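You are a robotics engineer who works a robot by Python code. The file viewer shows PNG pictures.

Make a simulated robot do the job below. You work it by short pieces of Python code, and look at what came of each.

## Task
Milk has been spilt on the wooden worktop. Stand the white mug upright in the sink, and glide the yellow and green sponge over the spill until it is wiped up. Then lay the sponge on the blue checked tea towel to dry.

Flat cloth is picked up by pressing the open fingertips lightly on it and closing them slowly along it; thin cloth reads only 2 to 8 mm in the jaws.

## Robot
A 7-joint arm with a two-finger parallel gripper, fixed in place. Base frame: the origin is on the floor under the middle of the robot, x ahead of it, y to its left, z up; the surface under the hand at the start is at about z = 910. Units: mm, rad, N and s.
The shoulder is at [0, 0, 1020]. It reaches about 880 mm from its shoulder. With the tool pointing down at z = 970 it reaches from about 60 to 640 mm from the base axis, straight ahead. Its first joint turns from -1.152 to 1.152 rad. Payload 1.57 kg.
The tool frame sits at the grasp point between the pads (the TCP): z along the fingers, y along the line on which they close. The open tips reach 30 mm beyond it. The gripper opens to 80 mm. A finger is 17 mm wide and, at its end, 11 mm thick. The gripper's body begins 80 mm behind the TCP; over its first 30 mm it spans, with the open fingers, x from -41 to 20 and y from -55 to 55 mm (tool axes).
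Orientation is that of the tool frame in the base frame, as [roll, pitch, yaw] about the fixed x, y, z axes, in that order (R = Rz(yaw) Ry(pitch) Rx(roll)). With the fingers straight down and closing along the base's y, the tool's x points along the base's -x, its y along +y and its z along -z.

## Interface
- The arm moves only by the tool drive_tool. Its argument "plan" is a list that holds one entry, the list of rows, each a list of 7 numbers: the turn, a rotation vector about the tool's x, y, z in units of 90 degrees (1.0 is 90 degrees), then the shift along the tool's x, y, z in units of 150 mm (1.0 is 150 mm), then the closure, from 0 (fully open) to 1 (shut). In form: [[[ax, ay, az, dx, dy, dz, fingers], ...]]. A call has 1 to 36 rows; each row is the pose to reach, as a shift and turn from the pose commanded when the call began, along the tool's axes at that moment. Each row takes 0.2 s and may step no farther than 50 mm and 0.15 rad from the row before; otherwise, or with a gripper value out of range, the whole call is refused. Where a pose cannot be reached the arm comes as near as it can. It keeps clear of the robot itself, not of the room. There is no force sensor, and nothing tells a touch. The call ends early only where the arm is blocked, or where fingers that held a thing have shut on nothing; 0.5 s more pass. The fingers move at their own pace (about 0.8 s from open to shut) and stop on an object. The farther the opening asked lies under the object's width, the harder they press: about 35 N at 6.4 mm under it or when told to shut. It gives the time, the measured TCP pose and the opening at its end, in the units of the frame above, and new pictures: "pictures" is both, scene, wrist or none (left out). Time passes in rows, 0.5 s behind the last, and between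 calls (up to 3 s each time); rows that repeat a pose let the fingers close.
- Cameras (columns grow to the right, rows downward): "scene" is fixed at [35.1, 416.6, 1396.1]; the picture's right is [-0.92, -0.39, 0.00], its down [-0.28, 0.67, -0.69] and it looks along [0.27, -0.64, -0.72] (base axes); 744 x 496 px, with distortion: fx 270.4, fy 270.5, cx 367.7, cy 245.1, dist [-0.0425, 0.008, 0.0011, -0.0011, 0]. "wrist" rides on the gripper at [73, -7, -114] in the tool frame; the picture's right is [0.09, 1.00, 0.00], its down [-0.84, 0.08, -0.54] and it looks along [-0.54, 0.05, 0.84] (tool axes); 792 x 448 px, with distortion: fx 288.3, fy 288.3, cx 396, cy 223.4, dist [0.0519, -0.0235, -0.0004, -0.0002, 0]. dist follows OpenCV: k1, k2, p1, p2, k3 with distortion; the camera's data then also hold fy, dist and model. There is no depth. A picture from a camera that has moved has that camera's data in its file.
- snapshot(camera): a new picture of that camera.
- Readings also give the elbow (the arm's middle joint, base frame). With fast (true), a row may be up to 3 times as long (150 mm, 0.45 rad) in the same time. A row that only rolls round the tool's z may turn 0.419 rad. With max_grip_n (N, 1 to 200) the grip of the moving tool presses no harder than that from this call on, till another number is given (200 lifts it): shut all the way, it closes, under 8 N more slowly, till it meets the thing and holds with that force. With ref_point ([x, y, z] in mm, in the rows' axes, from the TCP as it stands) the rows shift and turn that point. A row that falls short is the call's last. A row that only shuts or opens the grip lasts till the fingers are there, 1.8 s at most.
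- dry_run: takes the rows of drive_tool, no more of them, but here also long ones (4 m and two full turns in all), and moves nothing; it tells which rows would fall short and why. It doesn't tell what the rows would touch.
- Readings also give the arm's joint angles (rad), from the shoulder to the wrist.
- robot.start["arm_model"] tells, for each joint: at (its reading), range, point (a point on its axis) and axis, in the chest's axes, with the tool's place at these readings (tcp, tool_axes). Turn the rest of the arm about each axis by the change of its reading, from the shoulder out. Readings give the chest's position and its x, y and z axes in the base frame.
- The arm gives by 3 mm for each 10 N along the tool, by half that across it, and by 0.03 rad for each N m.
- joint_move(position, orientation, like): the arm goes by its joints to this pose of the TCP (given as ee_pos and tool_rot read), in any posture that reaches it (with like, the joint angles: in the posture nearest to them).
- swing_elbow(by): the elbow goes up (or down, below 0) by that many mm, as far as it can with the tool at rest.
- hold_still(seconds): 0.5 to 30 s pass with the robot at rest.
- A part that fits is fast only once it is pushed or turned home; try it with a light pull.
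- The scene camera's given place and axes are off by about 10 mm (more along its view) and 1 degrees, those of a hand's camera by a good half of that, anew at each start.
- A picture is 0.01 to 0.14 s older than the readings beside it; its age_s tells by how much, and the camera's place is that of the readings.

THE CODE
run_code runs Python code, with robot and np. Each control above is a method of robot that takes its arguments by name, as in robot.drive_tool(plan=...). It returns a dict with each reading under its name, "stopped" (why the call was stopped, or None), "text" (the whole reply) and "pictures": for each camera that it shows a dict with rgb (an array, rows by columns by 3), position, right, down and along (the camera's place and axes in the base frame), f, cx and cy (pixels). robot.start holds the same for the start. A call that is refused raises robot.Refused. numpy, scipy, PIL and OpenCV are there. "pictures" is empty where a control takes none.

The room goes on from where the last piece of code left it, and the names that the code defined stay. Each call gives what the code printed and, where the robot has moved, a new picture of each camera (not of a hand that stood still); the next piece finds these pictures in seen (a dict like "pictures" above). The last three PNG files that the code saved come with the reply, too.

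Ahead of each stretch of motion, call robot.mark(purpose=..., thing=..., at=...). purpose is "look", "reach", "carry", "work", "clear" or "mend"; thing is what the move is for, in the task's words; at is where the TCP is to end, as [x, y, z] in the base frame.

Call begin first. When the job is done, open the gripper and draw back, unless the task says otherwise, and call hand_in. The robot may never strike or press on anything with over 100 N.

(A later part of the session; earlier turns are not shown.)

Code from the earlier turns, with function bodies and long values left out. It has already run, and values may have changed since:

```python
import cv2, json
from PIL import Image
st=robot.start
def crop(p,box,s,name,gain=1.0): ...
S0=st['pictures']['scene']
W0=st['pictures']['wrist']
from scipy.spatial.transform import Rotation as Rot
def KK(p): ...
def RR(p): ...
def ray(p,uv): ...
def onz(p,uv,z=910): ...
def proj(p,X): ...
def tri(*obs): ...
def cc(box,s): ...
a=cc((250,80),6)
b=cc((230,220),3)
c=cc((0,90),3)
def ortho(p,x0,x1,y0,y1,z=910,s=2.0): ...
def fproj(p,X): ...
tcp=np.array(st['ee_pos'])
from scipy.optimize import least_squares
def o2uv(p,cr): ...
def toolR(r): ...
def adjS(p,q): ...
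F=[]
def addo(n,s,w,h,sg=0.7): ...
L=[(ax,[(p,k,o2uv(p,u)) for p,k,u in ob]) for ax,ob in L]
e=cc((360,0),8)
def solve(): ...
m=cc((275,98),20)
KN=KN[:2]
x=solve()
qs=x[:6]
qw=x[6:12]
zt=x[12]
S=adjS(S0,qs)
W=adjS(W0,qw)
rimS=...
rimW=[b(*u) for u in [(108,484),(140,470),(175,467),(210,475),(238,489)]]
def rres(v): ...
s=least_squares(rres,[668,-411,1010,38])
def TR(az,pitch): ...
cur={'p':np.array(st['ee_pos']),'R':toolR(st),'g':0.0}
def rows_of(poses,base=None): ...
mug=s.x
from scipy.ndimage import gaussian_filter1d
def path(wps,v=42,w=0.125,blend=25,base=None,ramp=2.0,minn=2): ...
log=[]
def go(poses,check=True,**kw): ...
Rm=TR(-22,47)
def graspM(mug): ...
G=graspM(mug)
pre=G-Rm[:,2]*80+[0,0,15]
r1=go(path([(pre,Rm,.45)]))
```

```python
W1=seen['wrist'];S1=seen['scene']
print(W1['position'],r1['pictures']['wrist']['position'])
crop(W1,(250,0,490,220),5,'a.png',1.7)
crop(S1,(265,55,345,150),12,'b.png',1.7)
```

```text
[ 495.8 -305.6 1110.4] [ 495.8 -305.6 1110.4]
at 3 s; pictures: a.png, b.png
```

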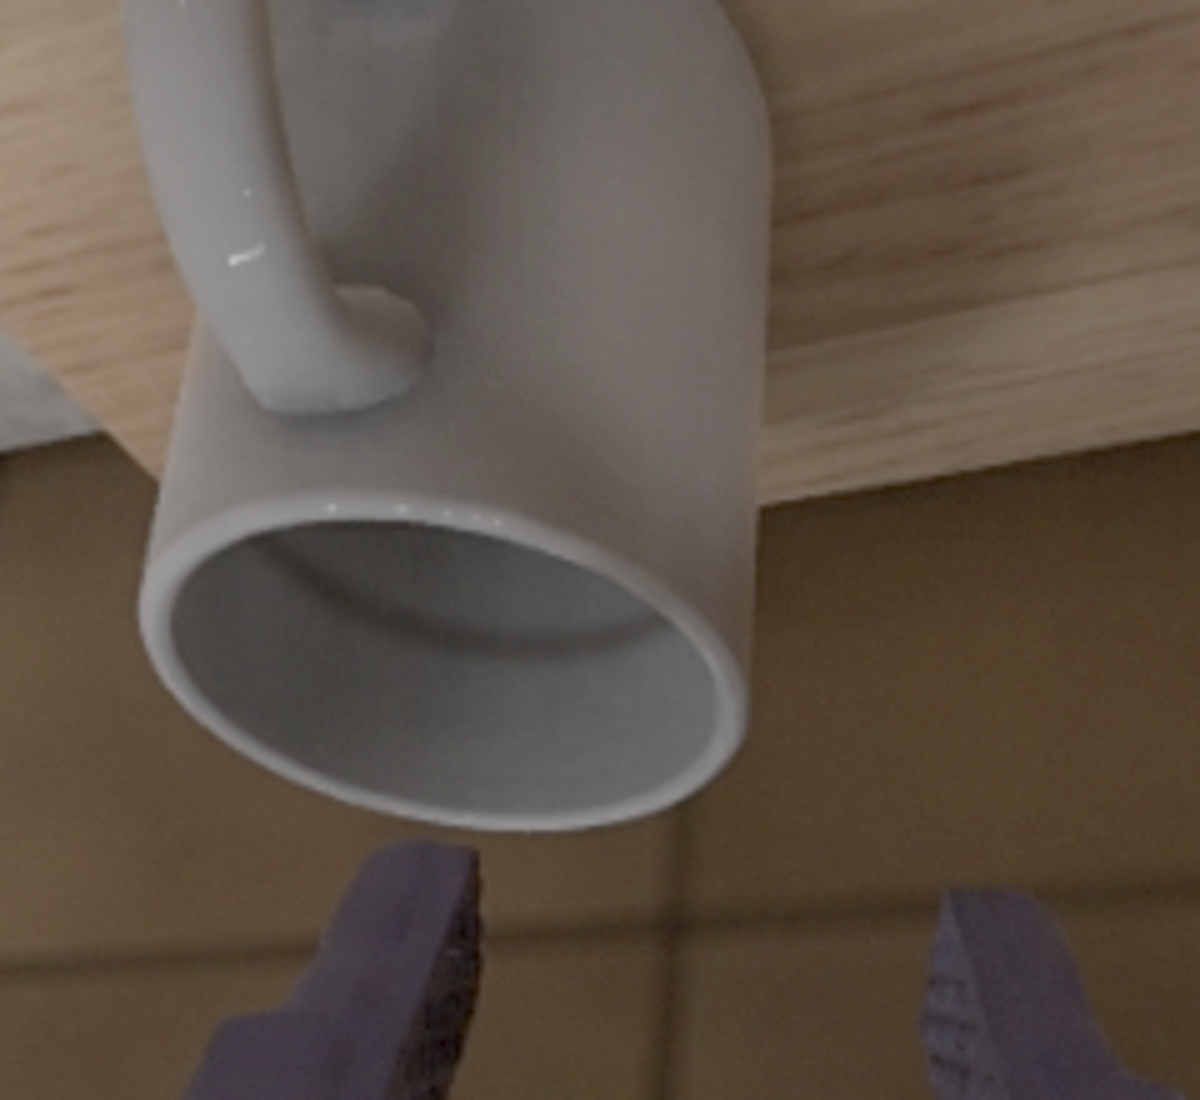

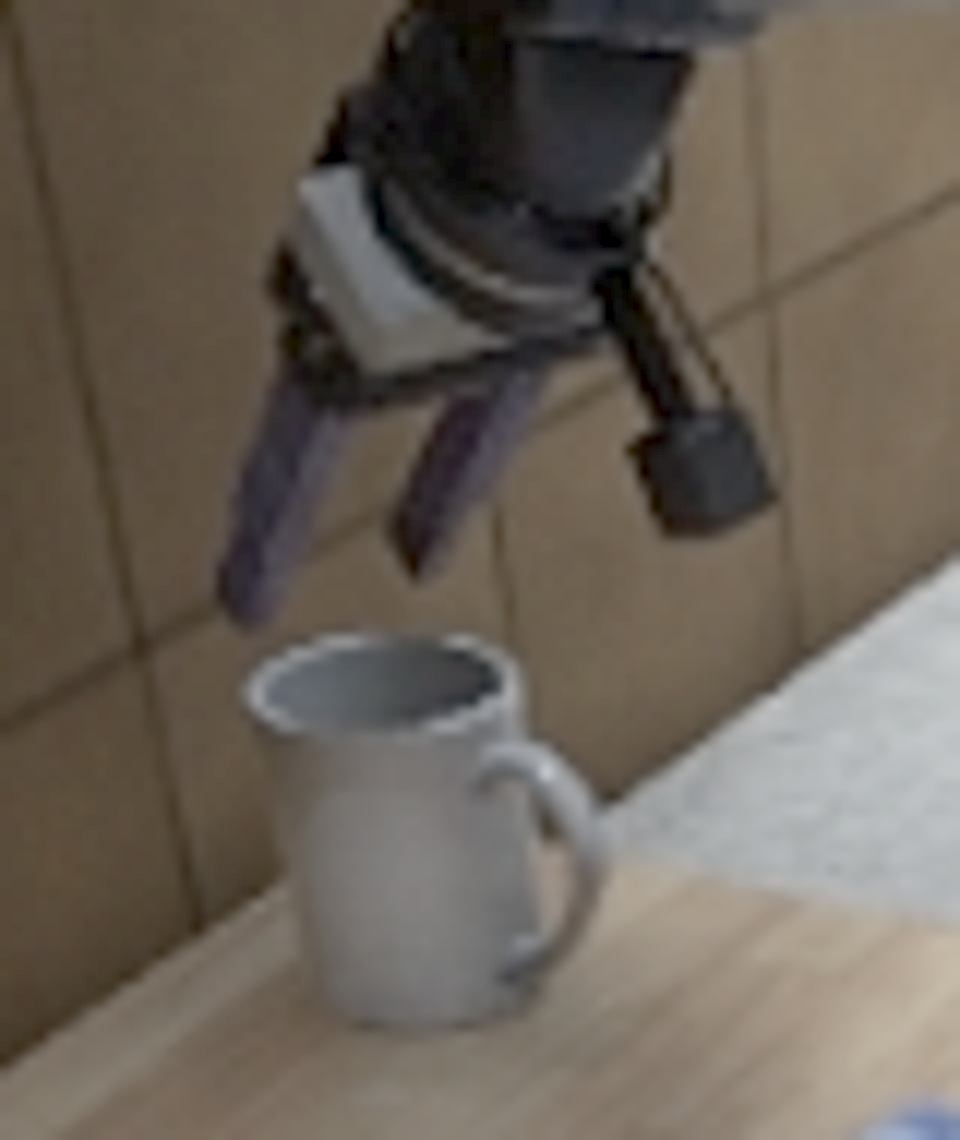

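```python
a1=cc((250,0),5);b1=cc((265,55),12)
def tp(r,v): return np.array(r['ee_pos'])+toolR(r)@np.array(v,float)
KN=[(S0,'s',e(251,955),tcp+[0,50,-30],.7),(S0,'s',e(341,851),tcp+[0,-40,-30],.7),
    (W0,'w',(310,168),tcp+[-8,-40,-30],1.5),(W0,'w',(474,181.5),tcp+[-8,40,-30],1.5),
    (W1,'w',a1(477,850),tp(r1,[8,-22.5,30]),1.5),(W1,'w',a1(948,890),tp(r1,[8,22.5,30]),1.5),
    (S0,'s',b1(250,629),tp(r1,[8,30,30]),.7),(S0,'s',b1(417,582),tp(r1,[8,-23,30]),.7)]
L[1]=(L[1][0],L[1][1][:6]+[(W1,'w',a1(765,506)),(W1,'w',a1(1195,436)),(W1,'w',a1(106,433)),(W1,'w',(630,61.5))])
L[2]=(L[2][0],L[2][1][:5]+[(W1,'w',a1(3,330)),(W1,'w',a1(155,478))])
L[1][1].pop(8)
F=F[:13]+[('tile',[(S0,'s',b1(141,650)),(W1,'w',a1(677,922))],None,.7)]
rimW1=[a1(*u) for u in [(156,612),(178,568),(240,528),(335,509),(450,515),(550,545),(650,595),(712,655),(730,715),(700,768),(620,810),(520,825),(400,806),(290,768),(200,706)]]
RIM=[(S0,'s',rimS,1.5),(W0,'w',rimW,1.5),(W1,'w',rimW1,.6)]
def solve():
    X0=[tri(*[(p,u) for p,k,u in ob])[0] for n,ob,h,sg in F]
    L0=[onz(ob[0][0],ob[0][2])['xy'.index(ax)] for ax,ob in L]
    x0=np.r_[np.zeros(12),910,0,L0,np.ravel(X0),663,-404,1005,38]
    def res(x):
        q={'s':x[:6],'w':x[6:12]};zt=x[12];yaw=x[13];Ls=x[14:14+len(L)];X=x[14+len(L):-4].reshape(-1,3);ca={};v=x[-4:]
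        def C(p,k):
            if id(p) not in ca: ca[id(p)]=adjS(p,q[k])
            return ca[id(p)]
        r=[x[:3]/[7,7,15],x[3:6]/.013,x[6:9]/[4,4,10],x[9:12]/.007,[(zt-910)/4,yaw/.02]]
        for (n,ob,h,sg),P in zip(F,X):
            for p,k,u in ob: r.append((fproj(C(p,k),P)[0]-u)/sg)
            if h is not None: r.append([(P[2]-zt-h)/.5])
        for (ax,ob),vv in zip(L,Ls):
            nrm=np.array([np.cos(yaw),np.sin(yaw),0]) if ax=='x' else np.array([-np.sin(yaw),np.cos(yaw),0])
            for p,k,u in ob: r.append([(onz(C(p,k),u,zt)@nrm-vv)/3])
        for p,k,u,P,sg in KN: r.append((fproj(C(p,k),P)[0]-u)/sg)
        for p,k,us,sg in RIM: r.append([(np.linalg.norm(onz(C(p,k),u,v[2])[:2]-v[:2])-v[3])/sg for u in us])
        return np.concatenate(r)
    s=least_squares(res,x0,x_scale='jac',loss='soft_l1',f_scale=2);x=s.x
    sd=np.sqrt(np.diag(np.linalg.inv(s.jac.T@s.jac)))
    print('cost',s.cost,'scene',x[:3],np.degrees(x[3:6]),'wrist',x[6:9],np.degrees(x[9:12]),'zt',x[12],sd[12],'yaw',x[13],'lines',x[14:14+len(L)],'rim',x[-4:],sd[-4:])
    for f,P,d in zip(F,x[14+len(L):-4].reshape(-1,3),sd[14+len(L):-4].reshape(-1,3)):
        if not f[0].startswith('_'): print(f[0],P,d)
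    return x
x=solve();qs=x[:6];qw=x[6:12];zt=x[12];mug=x[-4:]
S=adjS(S0,qs);W=adjS(W0,qw)
print(graspM(mug),G)
```

```text
cost 18.963212915449056 scene [-6.34  7.28  4.43] [-0.86  0.52 -0.84] wrist [ 1.06 -0.64 15.45] [-0.12 -0.33  0.29] zt 906.8720299465506 1.7876362934866639 yaw -0.0044553490024627955 lines [ 134.31  758.95 -516.82   14.55] rim [ 667.21 -409.53 1001.39   38.71] [1.95 1.33 1.34 0.42]
knot1 [213.63 -15.32 906.93] [1.29 1.96 1.83]
pl1 [ 253.08 -128.74  906.86] [1.19 1.36 1.84]
pl2 [ 718.03 -166.88  906.83] [3.71 2.18 1.85]
knot2 [ 553.25 -345.42  906.85] [2.28 1.68 1.84]
spill [ 591.99 -214.41  907.84] [2.53 1.55 1.84]
tnl [ 155.46 -158.29  908.87] [1.17 1.24 1.84]
drain [483.67 285.43 734.23] [3.02 3.24 3.62]
plugtop [683.08 436.17 932.74] [5.64 4.47 4.23]
plug [686.1  436.04 911.32] [5.7  4.45 4.32]
t1 [ 424.06 -191.39  913.18] [2.13 1.32 2.73]
t2 [ 288.63 -189.92  911.38] [1.34 1.23 2.74]
t3 [ 284.22 -359.41  909.69] [1.42 1.46 3.57]
t4 [ 183.36 -358.46  910.3 ] [1.05 1.3  3.54]
tile [ 756.75 -410.16  998.6 ] [5.76 2.7  2.66]
[ 674.83 -377.33  994.39] [ 670.47 -371.42  998.56]
at 3 s; pictures: none, as the robot has not moved
```

```python
G=graspM(mug)+Rm[:,1]*2-np.array([1.5,-.5,1.0])
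robot.mark(purpose='reach',thing='white mug',at=list(map(float,G)))
ps=path([(G-Rm[:,2]*35+[0,0,14],Rm,.5),(G,Rm,.55)],v=28,blend=12)
r2=go(ps+[(G,Rm,1.0)],max_grip_n=35)
crop(r2['pictures']['wrist'],(250,20,530,300),4,'a.png',1.7)
crop(r2['pictures']['scene'],(265,55,345,150),12,'b.png',1.7)
```

```text
7 rows time: 4.5
ee_pos: [677.0, -376.9, 1005.8]
tool_rot: [-3.139, 0.767, 2.76]
gripper_width: 0.3
joint angles: [0.536, 0.998, 0.07, 0.665, 0.168, 0.654, -0.244]
elbow: [285.9, -166.3, 1181.7]
joints allow a turn about the tool's z of: [3.142, -2.618]
chest position: [-0.1, 0.7, 1021.0]
chest axes: [[1.0, 0.0, 0.0001], [0.0, 1.0, -0.0001], [-0.0001, 0.0001, 1.0]]
err [ 2.92 -1.93 12.41] [-0.45 -0.84  0.03]
at 5 s; pictures: scene, wrist, a.png, b.png
```

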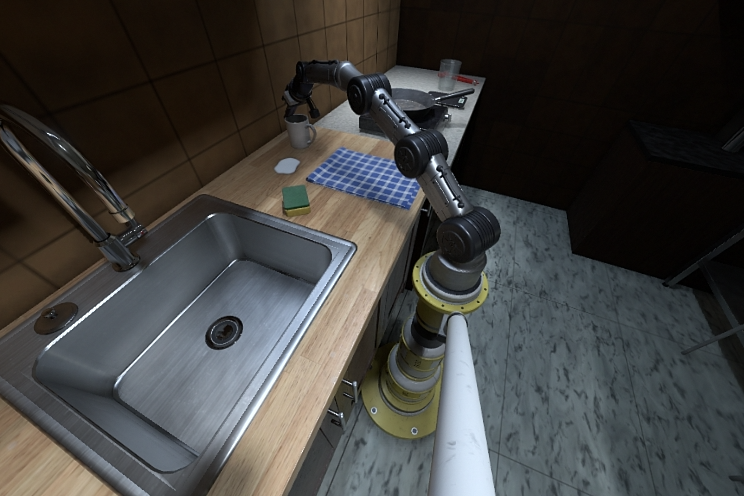

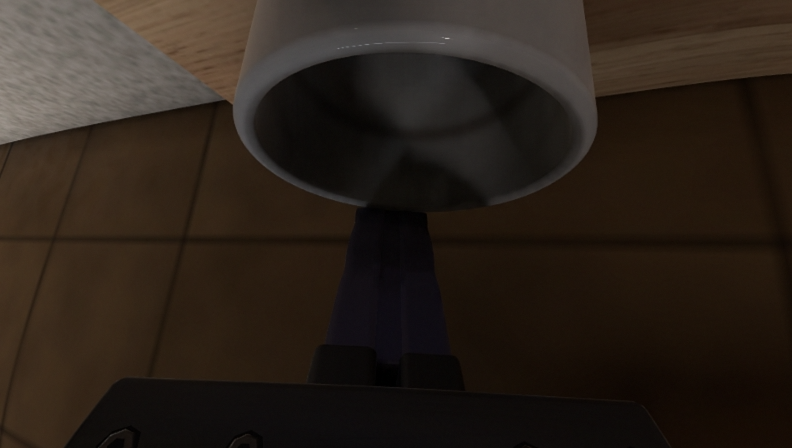

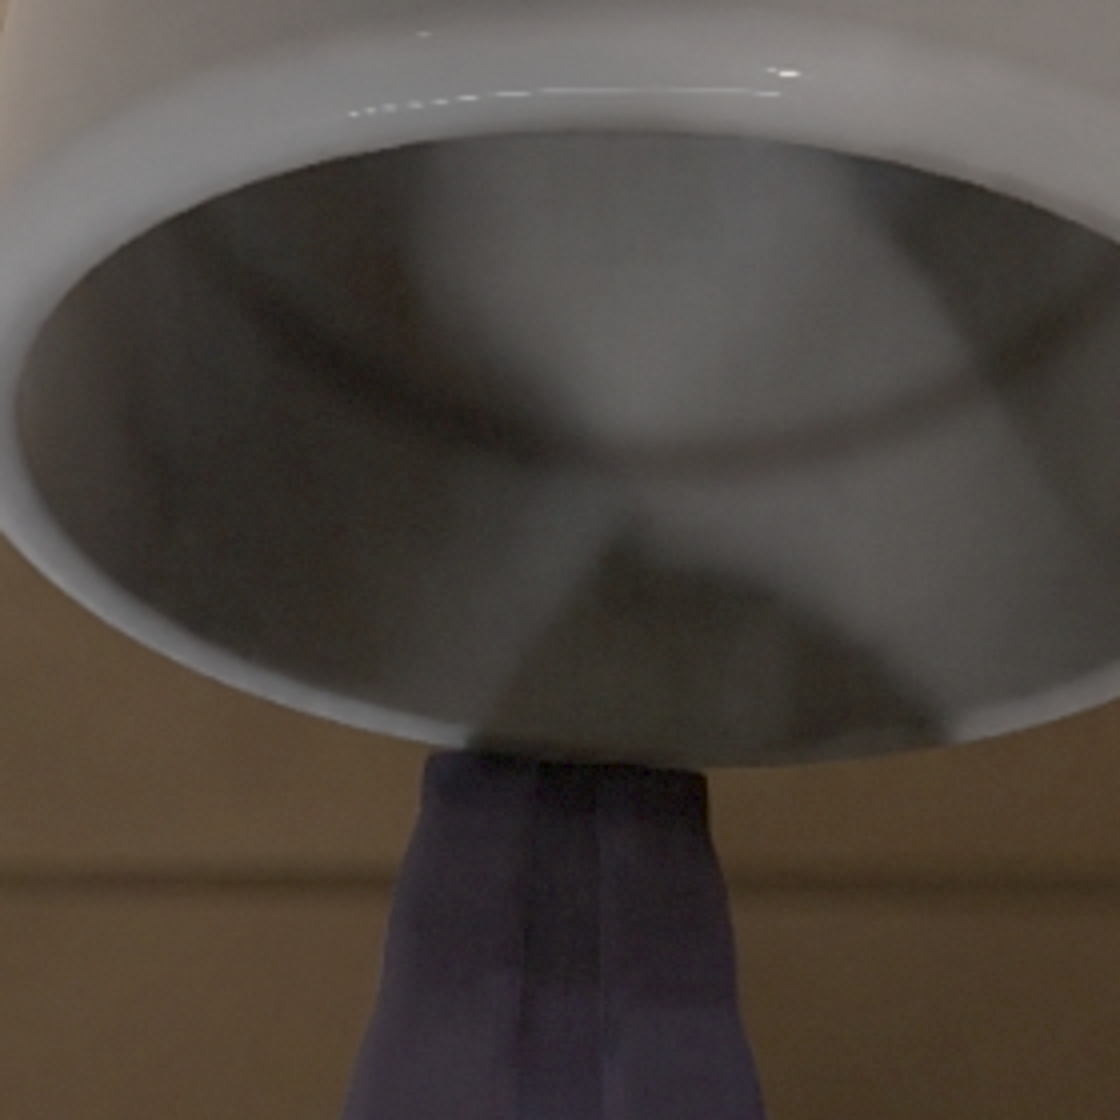

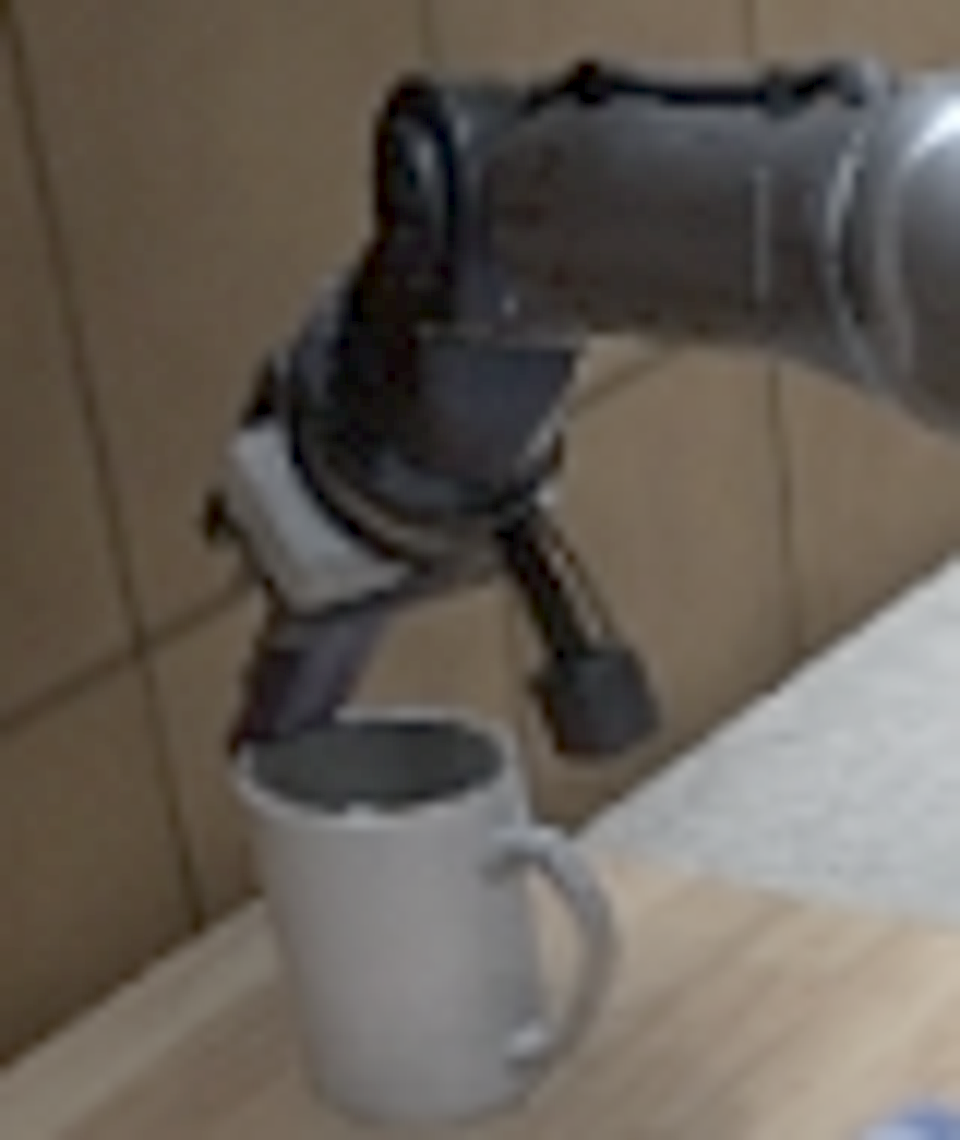

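```python
print(r2['stopped'])
sn=robot.snapshot(camera='wrist');print(sn['text']);W2=sn['pictures']['wrist'];print(W2['position'],r2['pictures']['wrist']['position'],seen['wrist']['position'],r2['pictures']['wrist']['age_s'])
S2=seen['scene']
crop(W2,(210,0,620,260),3,'a.png',1.7)
crop(S2,(265,85,345,165),12,'b.png',1.7)
print(np.array([p for p,R,g in ps]),[g for p,R,g in ps])
```

```text
None
taken
[ 551.7 -331.7 1037. ] [ 551.7 -331.7 1037. ] [ 551.7 -331.7 1037. ] 0.034
[[ 623.65 -352.75 1067.48]
 [ 634.92 -358.04 1053.72]
 [ 649.55 -364.8  1035.  ]
 [ 662.25 -370.18 1014.5 ]
 [ 671.13 -373.78  998.66]
 [ 674.08 -374.97  993.39]] [0.4558740871136388, 0.4734670816617537, 0.49738057791651796, 0.5233344313195666, 0.5433388684094066, 0.55]
at 5 s; pictures: a.png, b.png
```

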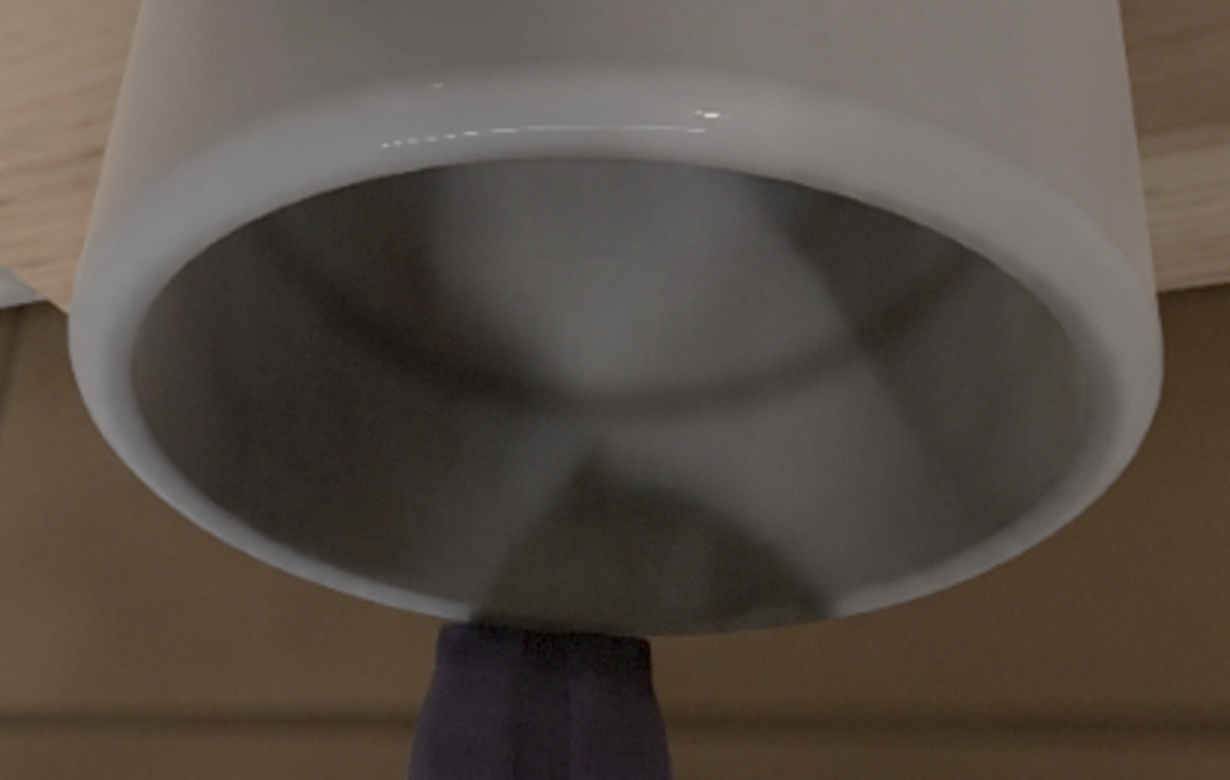

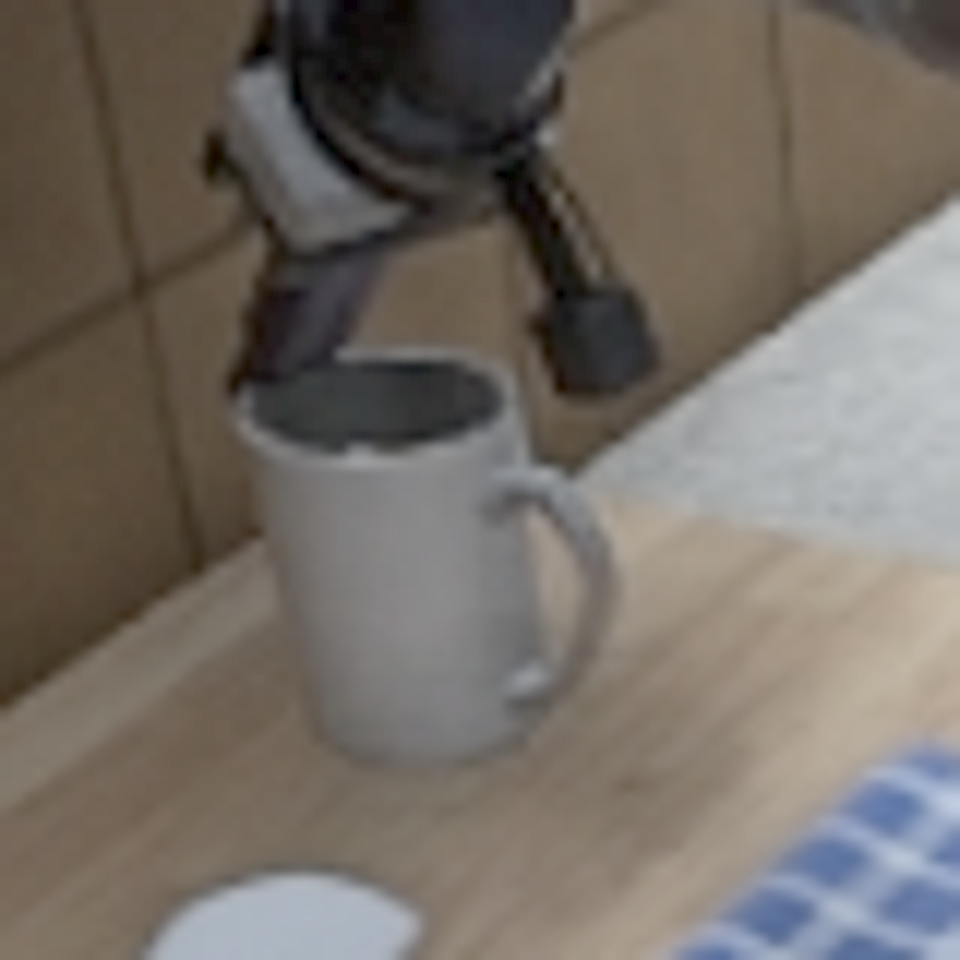

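```python
a2=cc((210,0),3);b2=cc((265,85),12)
Wc=adjS(W2,qw)
def circ(c,n,r,N=720):
    n=n/np.linalg.norm(n);u=np.cross(n,[0,1,0]);u/=np.linalg.norm(u);v=np.cross(n,u);t=np.linspace(0,2*np.pi,N)
    return c+r*(np.outer(np.cos(t),u)+np.outer(np.sin(t),v))
def raydist(p,u,C):
    o,d=ray(p,u);return np.min(np.linalg.norm(np.cross(C-o,d),axis=1))
# silhouette points of the rim's round lip (tube radius 2)
sil=[a2(*u) for u in [(70,340),(95,420),(170,505),(300,580),(450,620),(700,636),(850,617),(1000,562),(1110,470),(1163,370),(215,245),(330,189),(560,157),(800,185),(950,245)]]
rs=[b2(*u) for u in [(240,408),(275,448),(360,465),(450,447),(508,395),(470,360),(390,352)]]
def f(v,tilt=True):
    C=circ(v[:3],np.array([v[3],v[4],1]),38.7,3000)
    return [(raydist(Wc,u,C)-v[5])/.3 for u in sil]+[raydist(S,u,C)/1.5 for u in rs]
s=least_squares(f,[633,-360,1000,0,0,2.2],diff_step=None,x_scale=[1,1,1,.01,.01,1]);print(s.x,np.degrees(s.x[3:5]),s.fun)
print('base front',onz(S,b2(415,768),zt),'before',onz(S,m(510,862),zt))
for t in (30,15,0,-15): print(t,tp(r2,[8.5,0,t]))
o=ortho(adjS(seen['scene'],qs),450,800,-550,-100,zt,2.5);Image.fromarray(o).save('a.png')
im=np.hstack([np.asarray(Image.fromarray(p['rgb']).crop((275,98,325,158)).resize((700,840),Image.BICUBIC)) for p in (S0,S2)]);Image.fromarray(im).save('b.png')
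```

```text
[ 631.96 -356.62 1002.47    0.02    0.      0.59] [1.32 0.07] [ 0.06 -0.49 -0.36 -0.72 -0.09  0.19 -0.41 -0.71  0.97  1.11  1.32 -0.7
 -1.26 -0.45  1.54  1.41  0.33  0.56  0.09  1.81  0.13  0.55]
base front [ 620.17 -327.49  906.87] before [ 651.08 -381.12  906.87]
30 [ 690.61 -382.45  978.3 ]
15 [ 680.97 -378.53  989.1 ]
0 [ 671.32 -374.62  999.9 ]
-15 [ 661.67 -370.71 1010.7 ]
at 5 s; pictures: a.png, b.png
```

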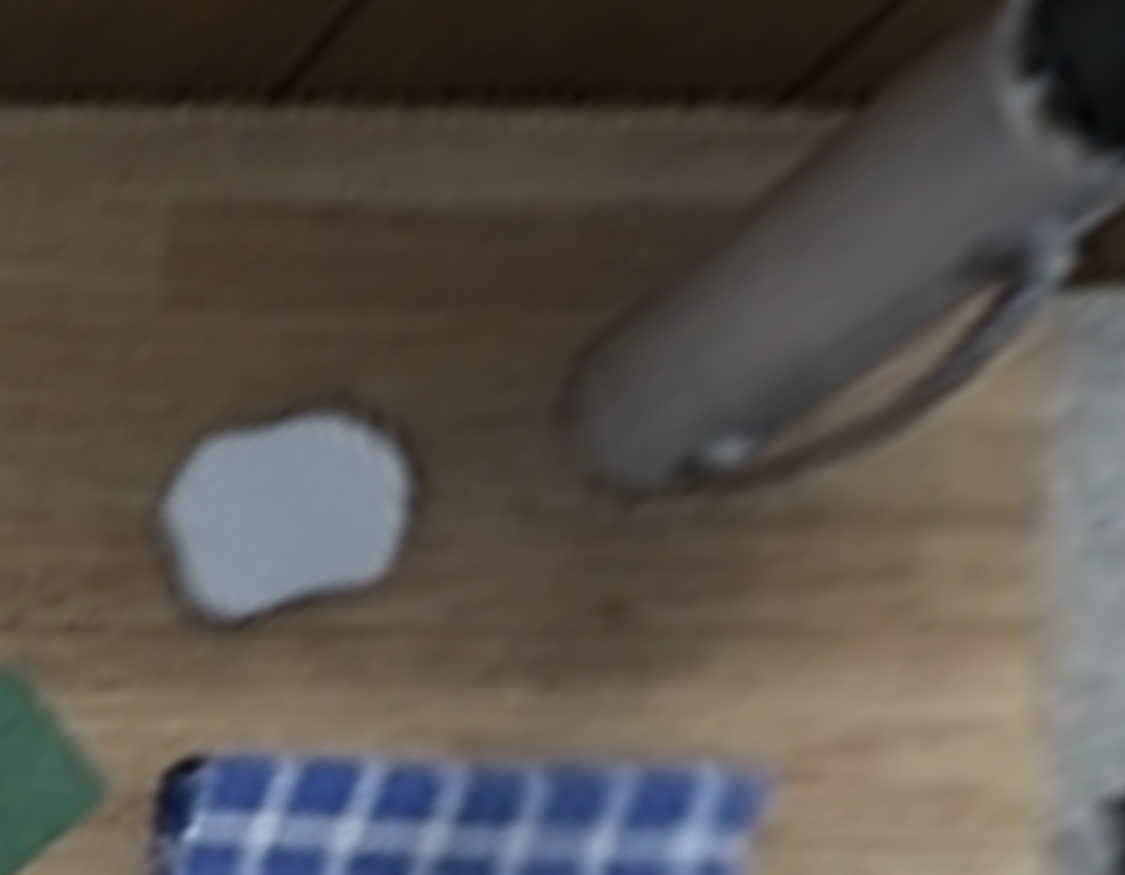

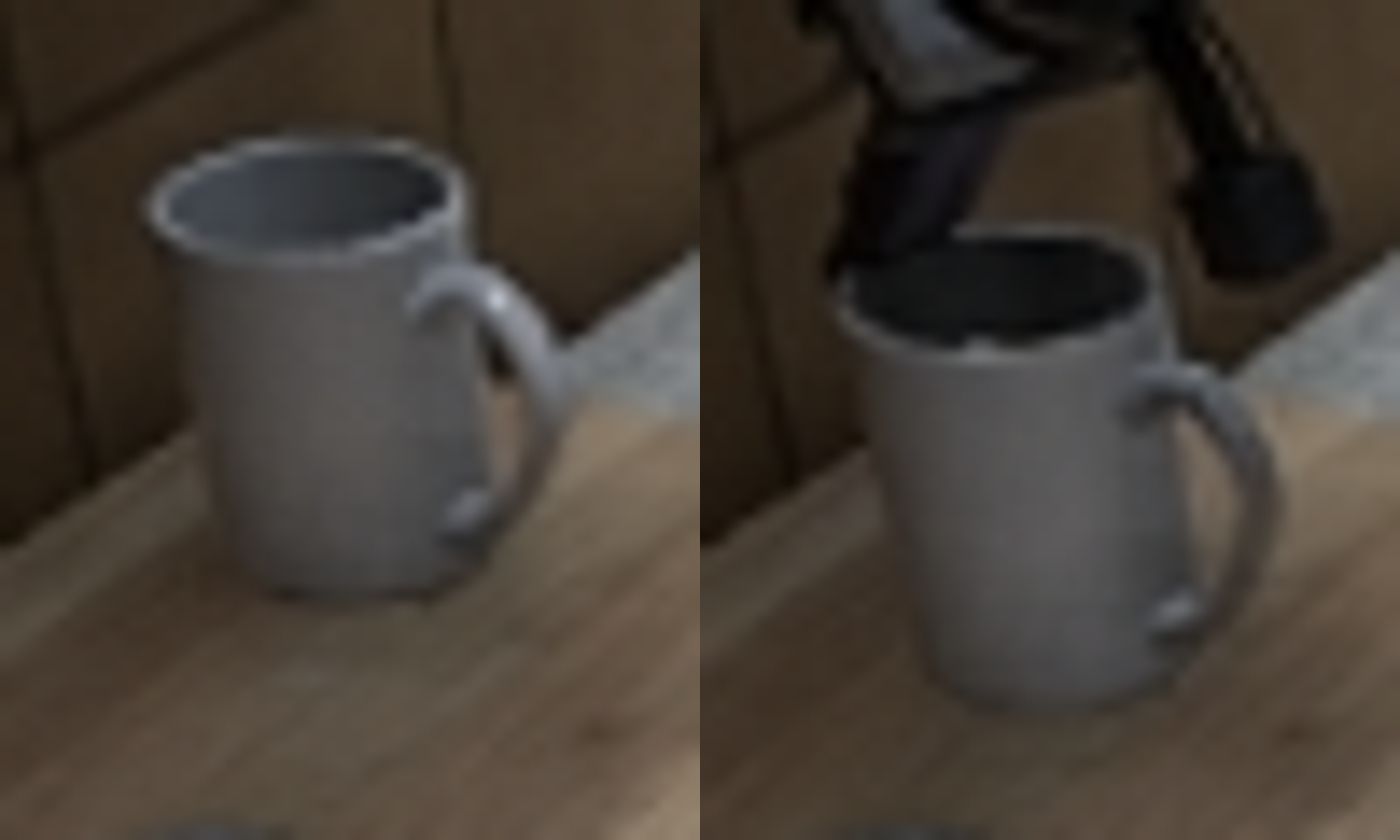

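```python
mug=np.array([630,-356,1001.5,38.7])
def graspM(mug,az=-22):
    R=TR(az,47);f=np.array([np.cos(np.radians(az)),np.sin(np.radians(az)),0])
    return np.array(mug[:3])+R[:,1]*(mug[3]-4)-5*f+[0,0,-7]
G=graspM(mug);pre=G-Rm[:,2]*48+[0,0,22]
robot.mark(purpose='mend',thing='white mug',at=list(map(float,pre)))
p0=cur['p'].copy()
ps=[(p0+[0,0,6],Rm,1.),(p0+[0,0,13],Rm,1.),(p0+[-1,0,23],Rm,1.)]
ps+=path([(p0+[-10,4,58],Rm,.95),(pre,Rm,.5)],v=28,blend=10,base=dict(p=ps[-1][0],R=Rm,g=1.),ramp=1.3)
print(np.array([p for p,R,g in ps]))
r3=go(ps)
crop(r3['pictures']['wrist'],(200,0,500,260),4,'a.png',1.7)
crop(r3['pictures']['scene'],(265,65,345,160),12,'b.png',1.7)
```

```text
[[ 674.08 -374.97  999.39]
 [ 674.08 -374.97 1006.39]
 [ 673.08 -374.97 1016.39]
 [ 670.74 -373.93 1025.46]
 [ 662.97 -369.01 1046.88]
 [ 646.76 -352.04 1051.44]
 [ 630.26 -334.01 1051.52]
 [ 614.34 -316.6  1051.58]
 [ 608.01 -309.69 1051.6 ]]
9 rows time: 6.9
ee_pos: [610.3, -308.0, 1050.0]
tool_rot: [-3.137, 0.754, 2.761]
gripper_width: 39.6
joint angles: [0.49, 0.557, 0.237, 1.129, 0.155, 0.471, -0.22]
elbow: [220.1, -113.6, 1290.6]
joints allow a turn about the tool's z of: [3.142, -2.793]
chest position: [0.0, 0.7, 1021.0]
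chest axes: [[1.0, 0.0, 0.0], [0.0, 1.0, 0.0], [0.0, 0.0, 1.0]]
err [ 2.29  1.69 -1.6 ] [-0.25 -0.11  0.01]
at 7 s; pictures: scene, wrist, a.png, b.png
```

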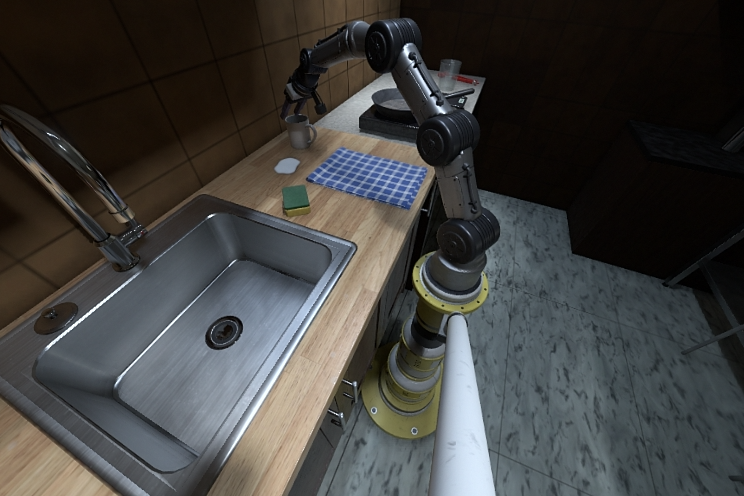

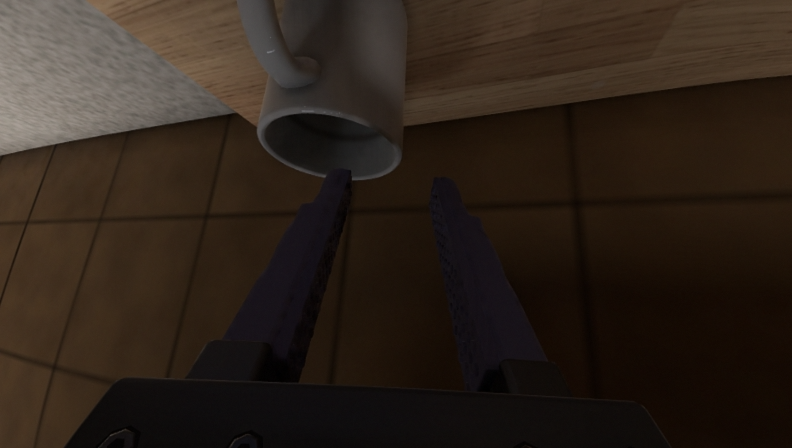

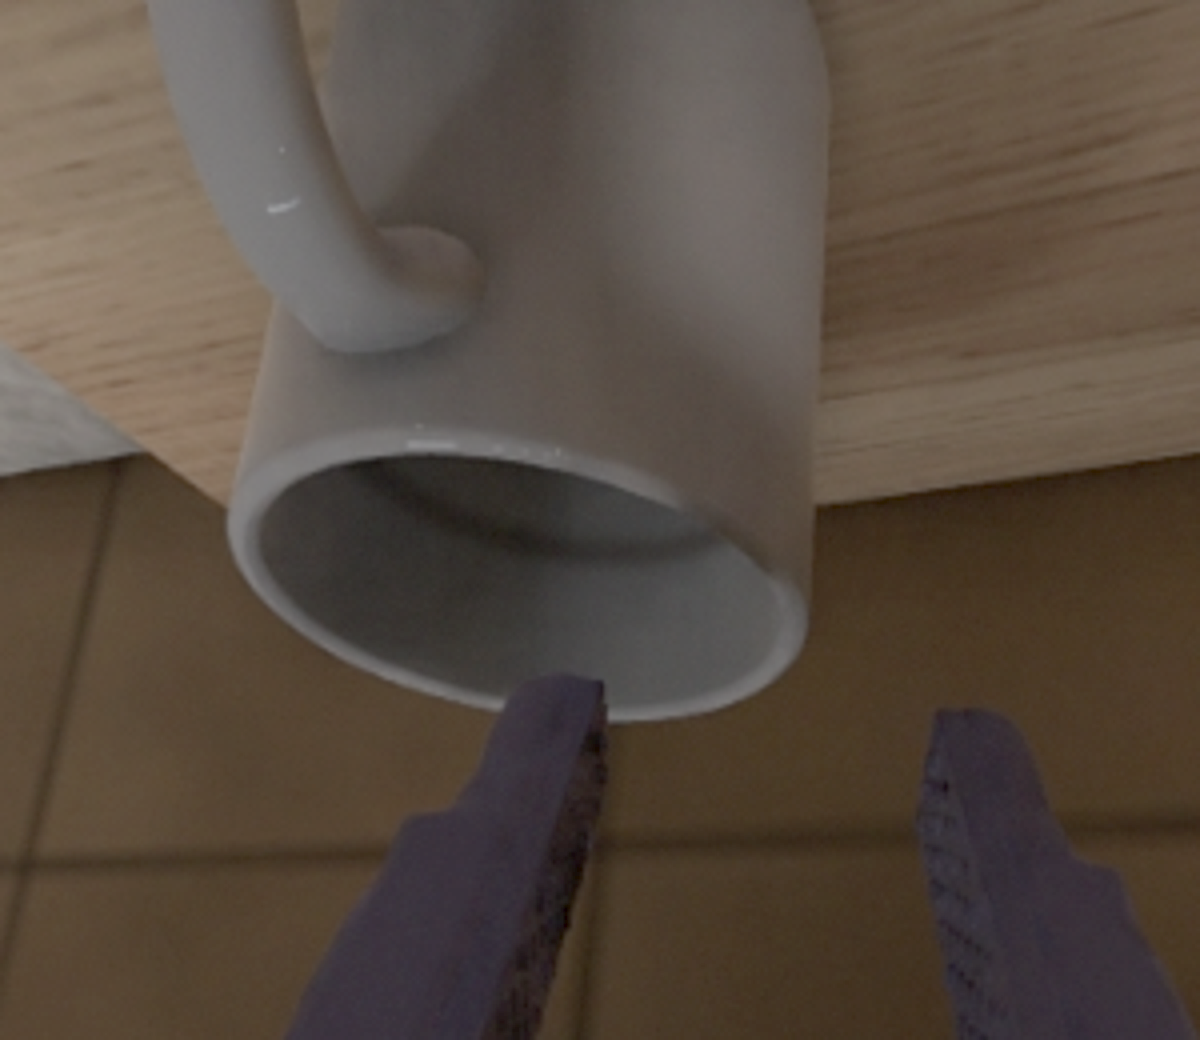

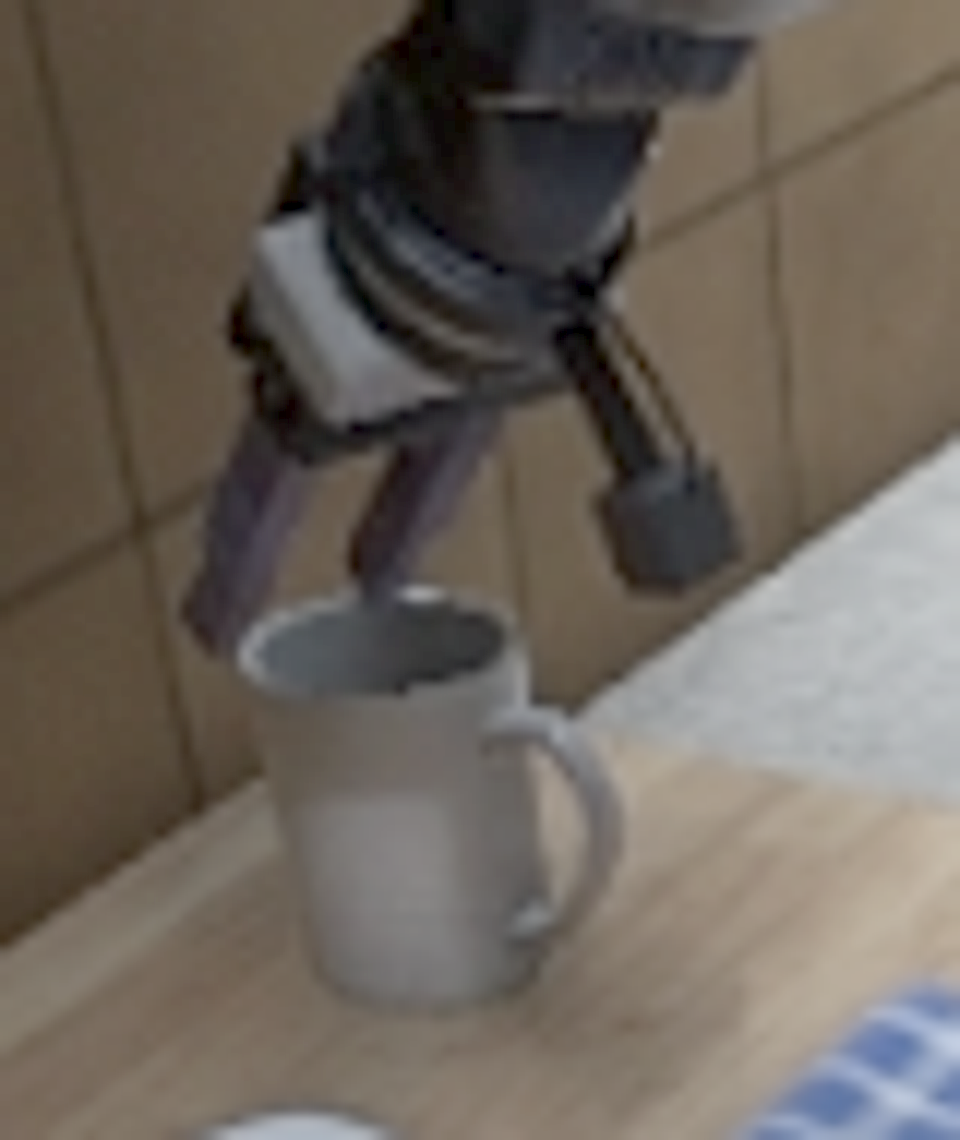

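```python
W3=r3['pictures']['wrist'];a3=cc((200,0),4);b3=cc((265,65),12)
rimW3=[a3(*u) for u in [(245,530),(275,480),(340,452),(430,443),(550,455),(670,492),(770,565),(793,618),(755,680),(660,712),(480,700),(370,662),(285,600)]]
Wc=adjS(W3,qw)
s=least_squares(lambda v:[np.linalg.norm(onz(Wc,u,v[2])[:2]-v[:2])-38.7 for u in rimW3],[630,-356,1001]);print(s.x,s.fun)
mug=np.r_[s.x,38.7]
if np.linalg.norm(s.x-[630,-356,1001.5])<7:
    G=graspM(mug)-np.array([2,0,0.]);print(G)
    robot.mark(purpose='reach',thing='white mug',at=list(map(float,G)))
    r4=go(path([(G,Rm,.5)],v=22))
    crop(r4['pictures']['wrist'],(160,20,500,280),3,'a.png',1.7)
    crop(r4['pictures']['scene'],(265,65,345,160),10,'b.png',1.7)
```

```text
[ 632.39 -357.28 1000.72] [-0.19 -0.12  0.01  0.05  0.35  0.71 -0.03 -0.48 -0.84  0.24  0.9   0.42
 -1.13]
[ 638.75 -323.23  993.72]
6 rows time: 8.4
ee_pos: [639.7, -321.8, 993.9]
tool_rot: [-3.137, 0.75, 2.76]
gripper_width: 39.6
joint angles: [0.487, 0.712, 0.243, 1.023, 0.169, 0.421, -0.232]
elbow: [255.6, -134.9, 1244.7]
joints allow a turn about the tool's z of: [3.142, -2.793]
chest position: [0.0, 0.7, 1021.0]
chest axes: [[1.0, 0.0, 0.0], [0.0, 1.0, 0.0], [0.0, 0.0, 1.0]]
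err [0.95 1.43 0.18] [-0.17  0.1  -0.04]
at 8 s; pictures: scene, wrist, a.png, b.png
```

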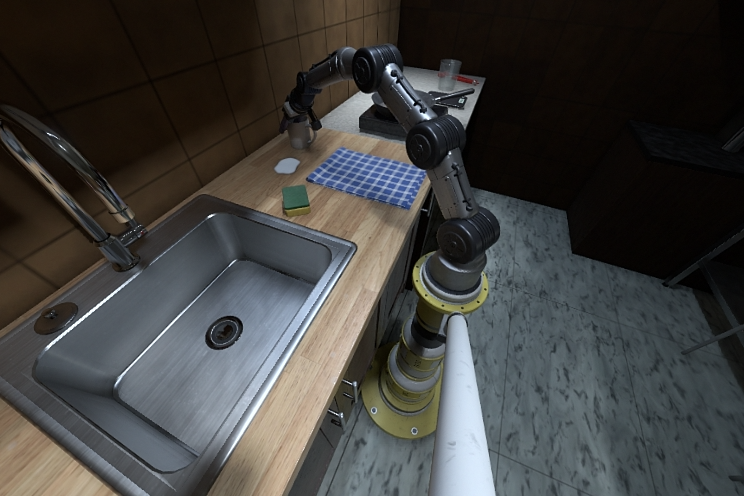

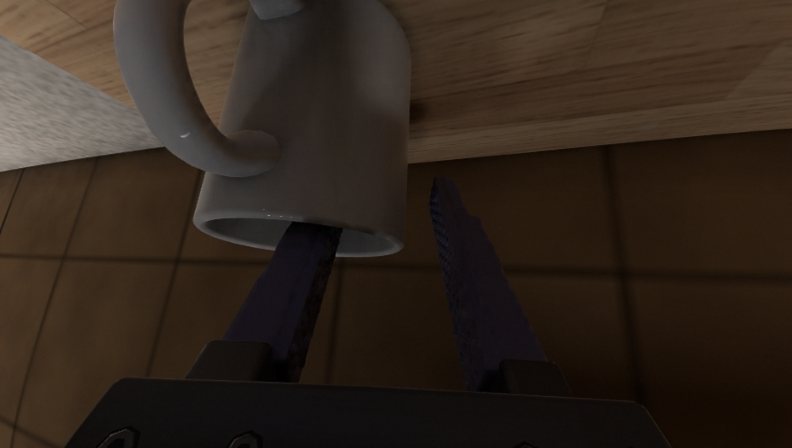

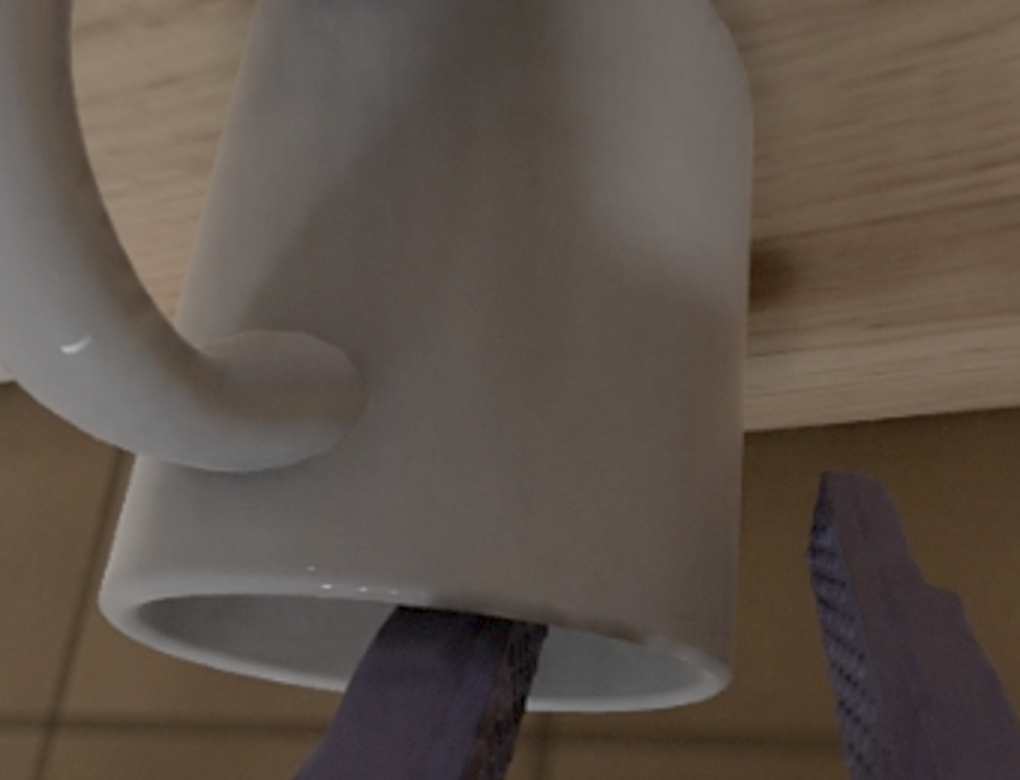

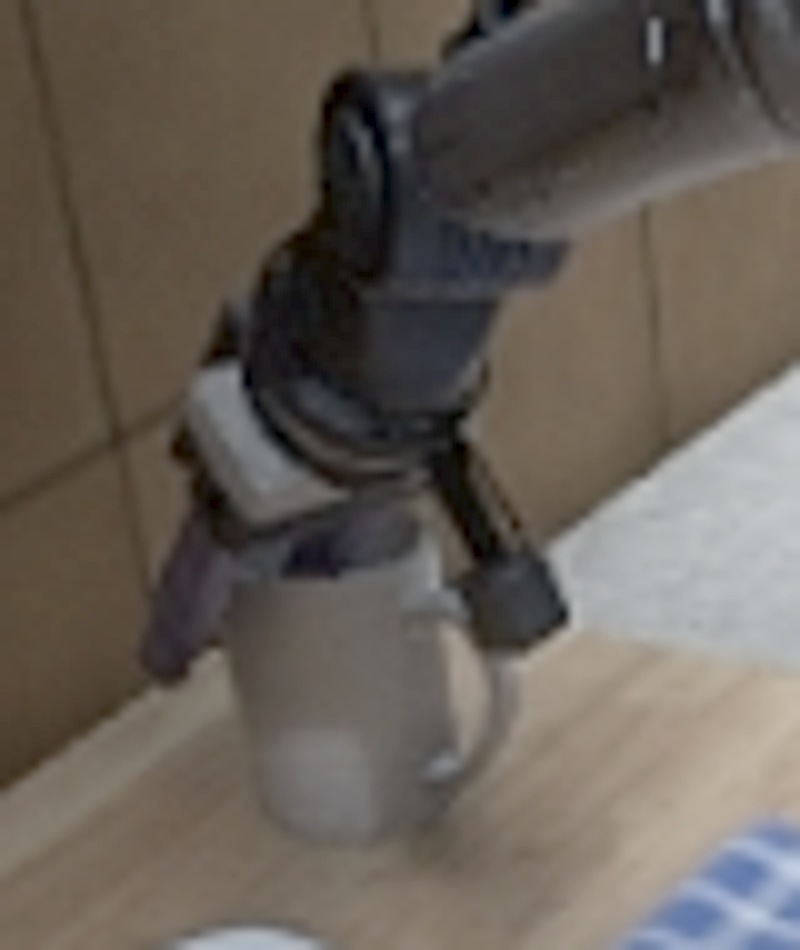

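```python
r5=go([(G,Rm,1.0)],max_grip_n=35)
crop(r5['pictures']['wrist'],(160,20,500,280),3,'a.png',1.7)
def grid(o,x1,y1,s,step=50):
    o=o.copy()
    for xx in range(0,1000,step):
        r=int((x1-xx)*s);cv2.line(o,(0,r),(o.shape[1],r),(255,255,0),1);cv2.putText(o,str(xx),(2,r-2),0,.45,(255,255,0))
    for yy in range(-800,800,step):
        c_=int((y1-yy)*s);cv2.line(o,(c_,0),(c_,o.shape[0]),(255,255,0),1);cv2.putText(o,str(yy),(c_+2,12),0,.45,(255,255,0))
    return o
Image.fromarray(np.vstack([grid(ortho(p,200,720,0,580,736,1.3),720,580,1.3) for p in (S,W)])).save('b.png')
Image.fromarray(np.vstack([grid(ortho(p,200,720,0,580,zt+4,1.3),720,580,1.3) for p in (S,W)])).save('c.png')
```

```text
1 rows time: 9.2
ee_pos: [640.0, -322.3, 994.0]
tool_rot: [-3.128, 0.748, 2.763]
gripper_width: 13.5
joint angles: [0.487, 0.71, 0.241, 1.023, 0.154, 0.424, -0.222]
elbow: [252.0, -135.0, 1246.2]
joints allow a turn about the tool's z of: [3.142, -2.793]
chest position: [0.0, 0.7, 1021.0]
chest axes: [[1.0, 0.0, 0.0], [0.0, 1.0, 0.0], [0.0, 0.0, 1.0]]
err [1.25 0.93 0.28] [-0.48  0.34 -0.22]
at 9 s; pictures: scene, wrist, a.png, b.png, c.png
```

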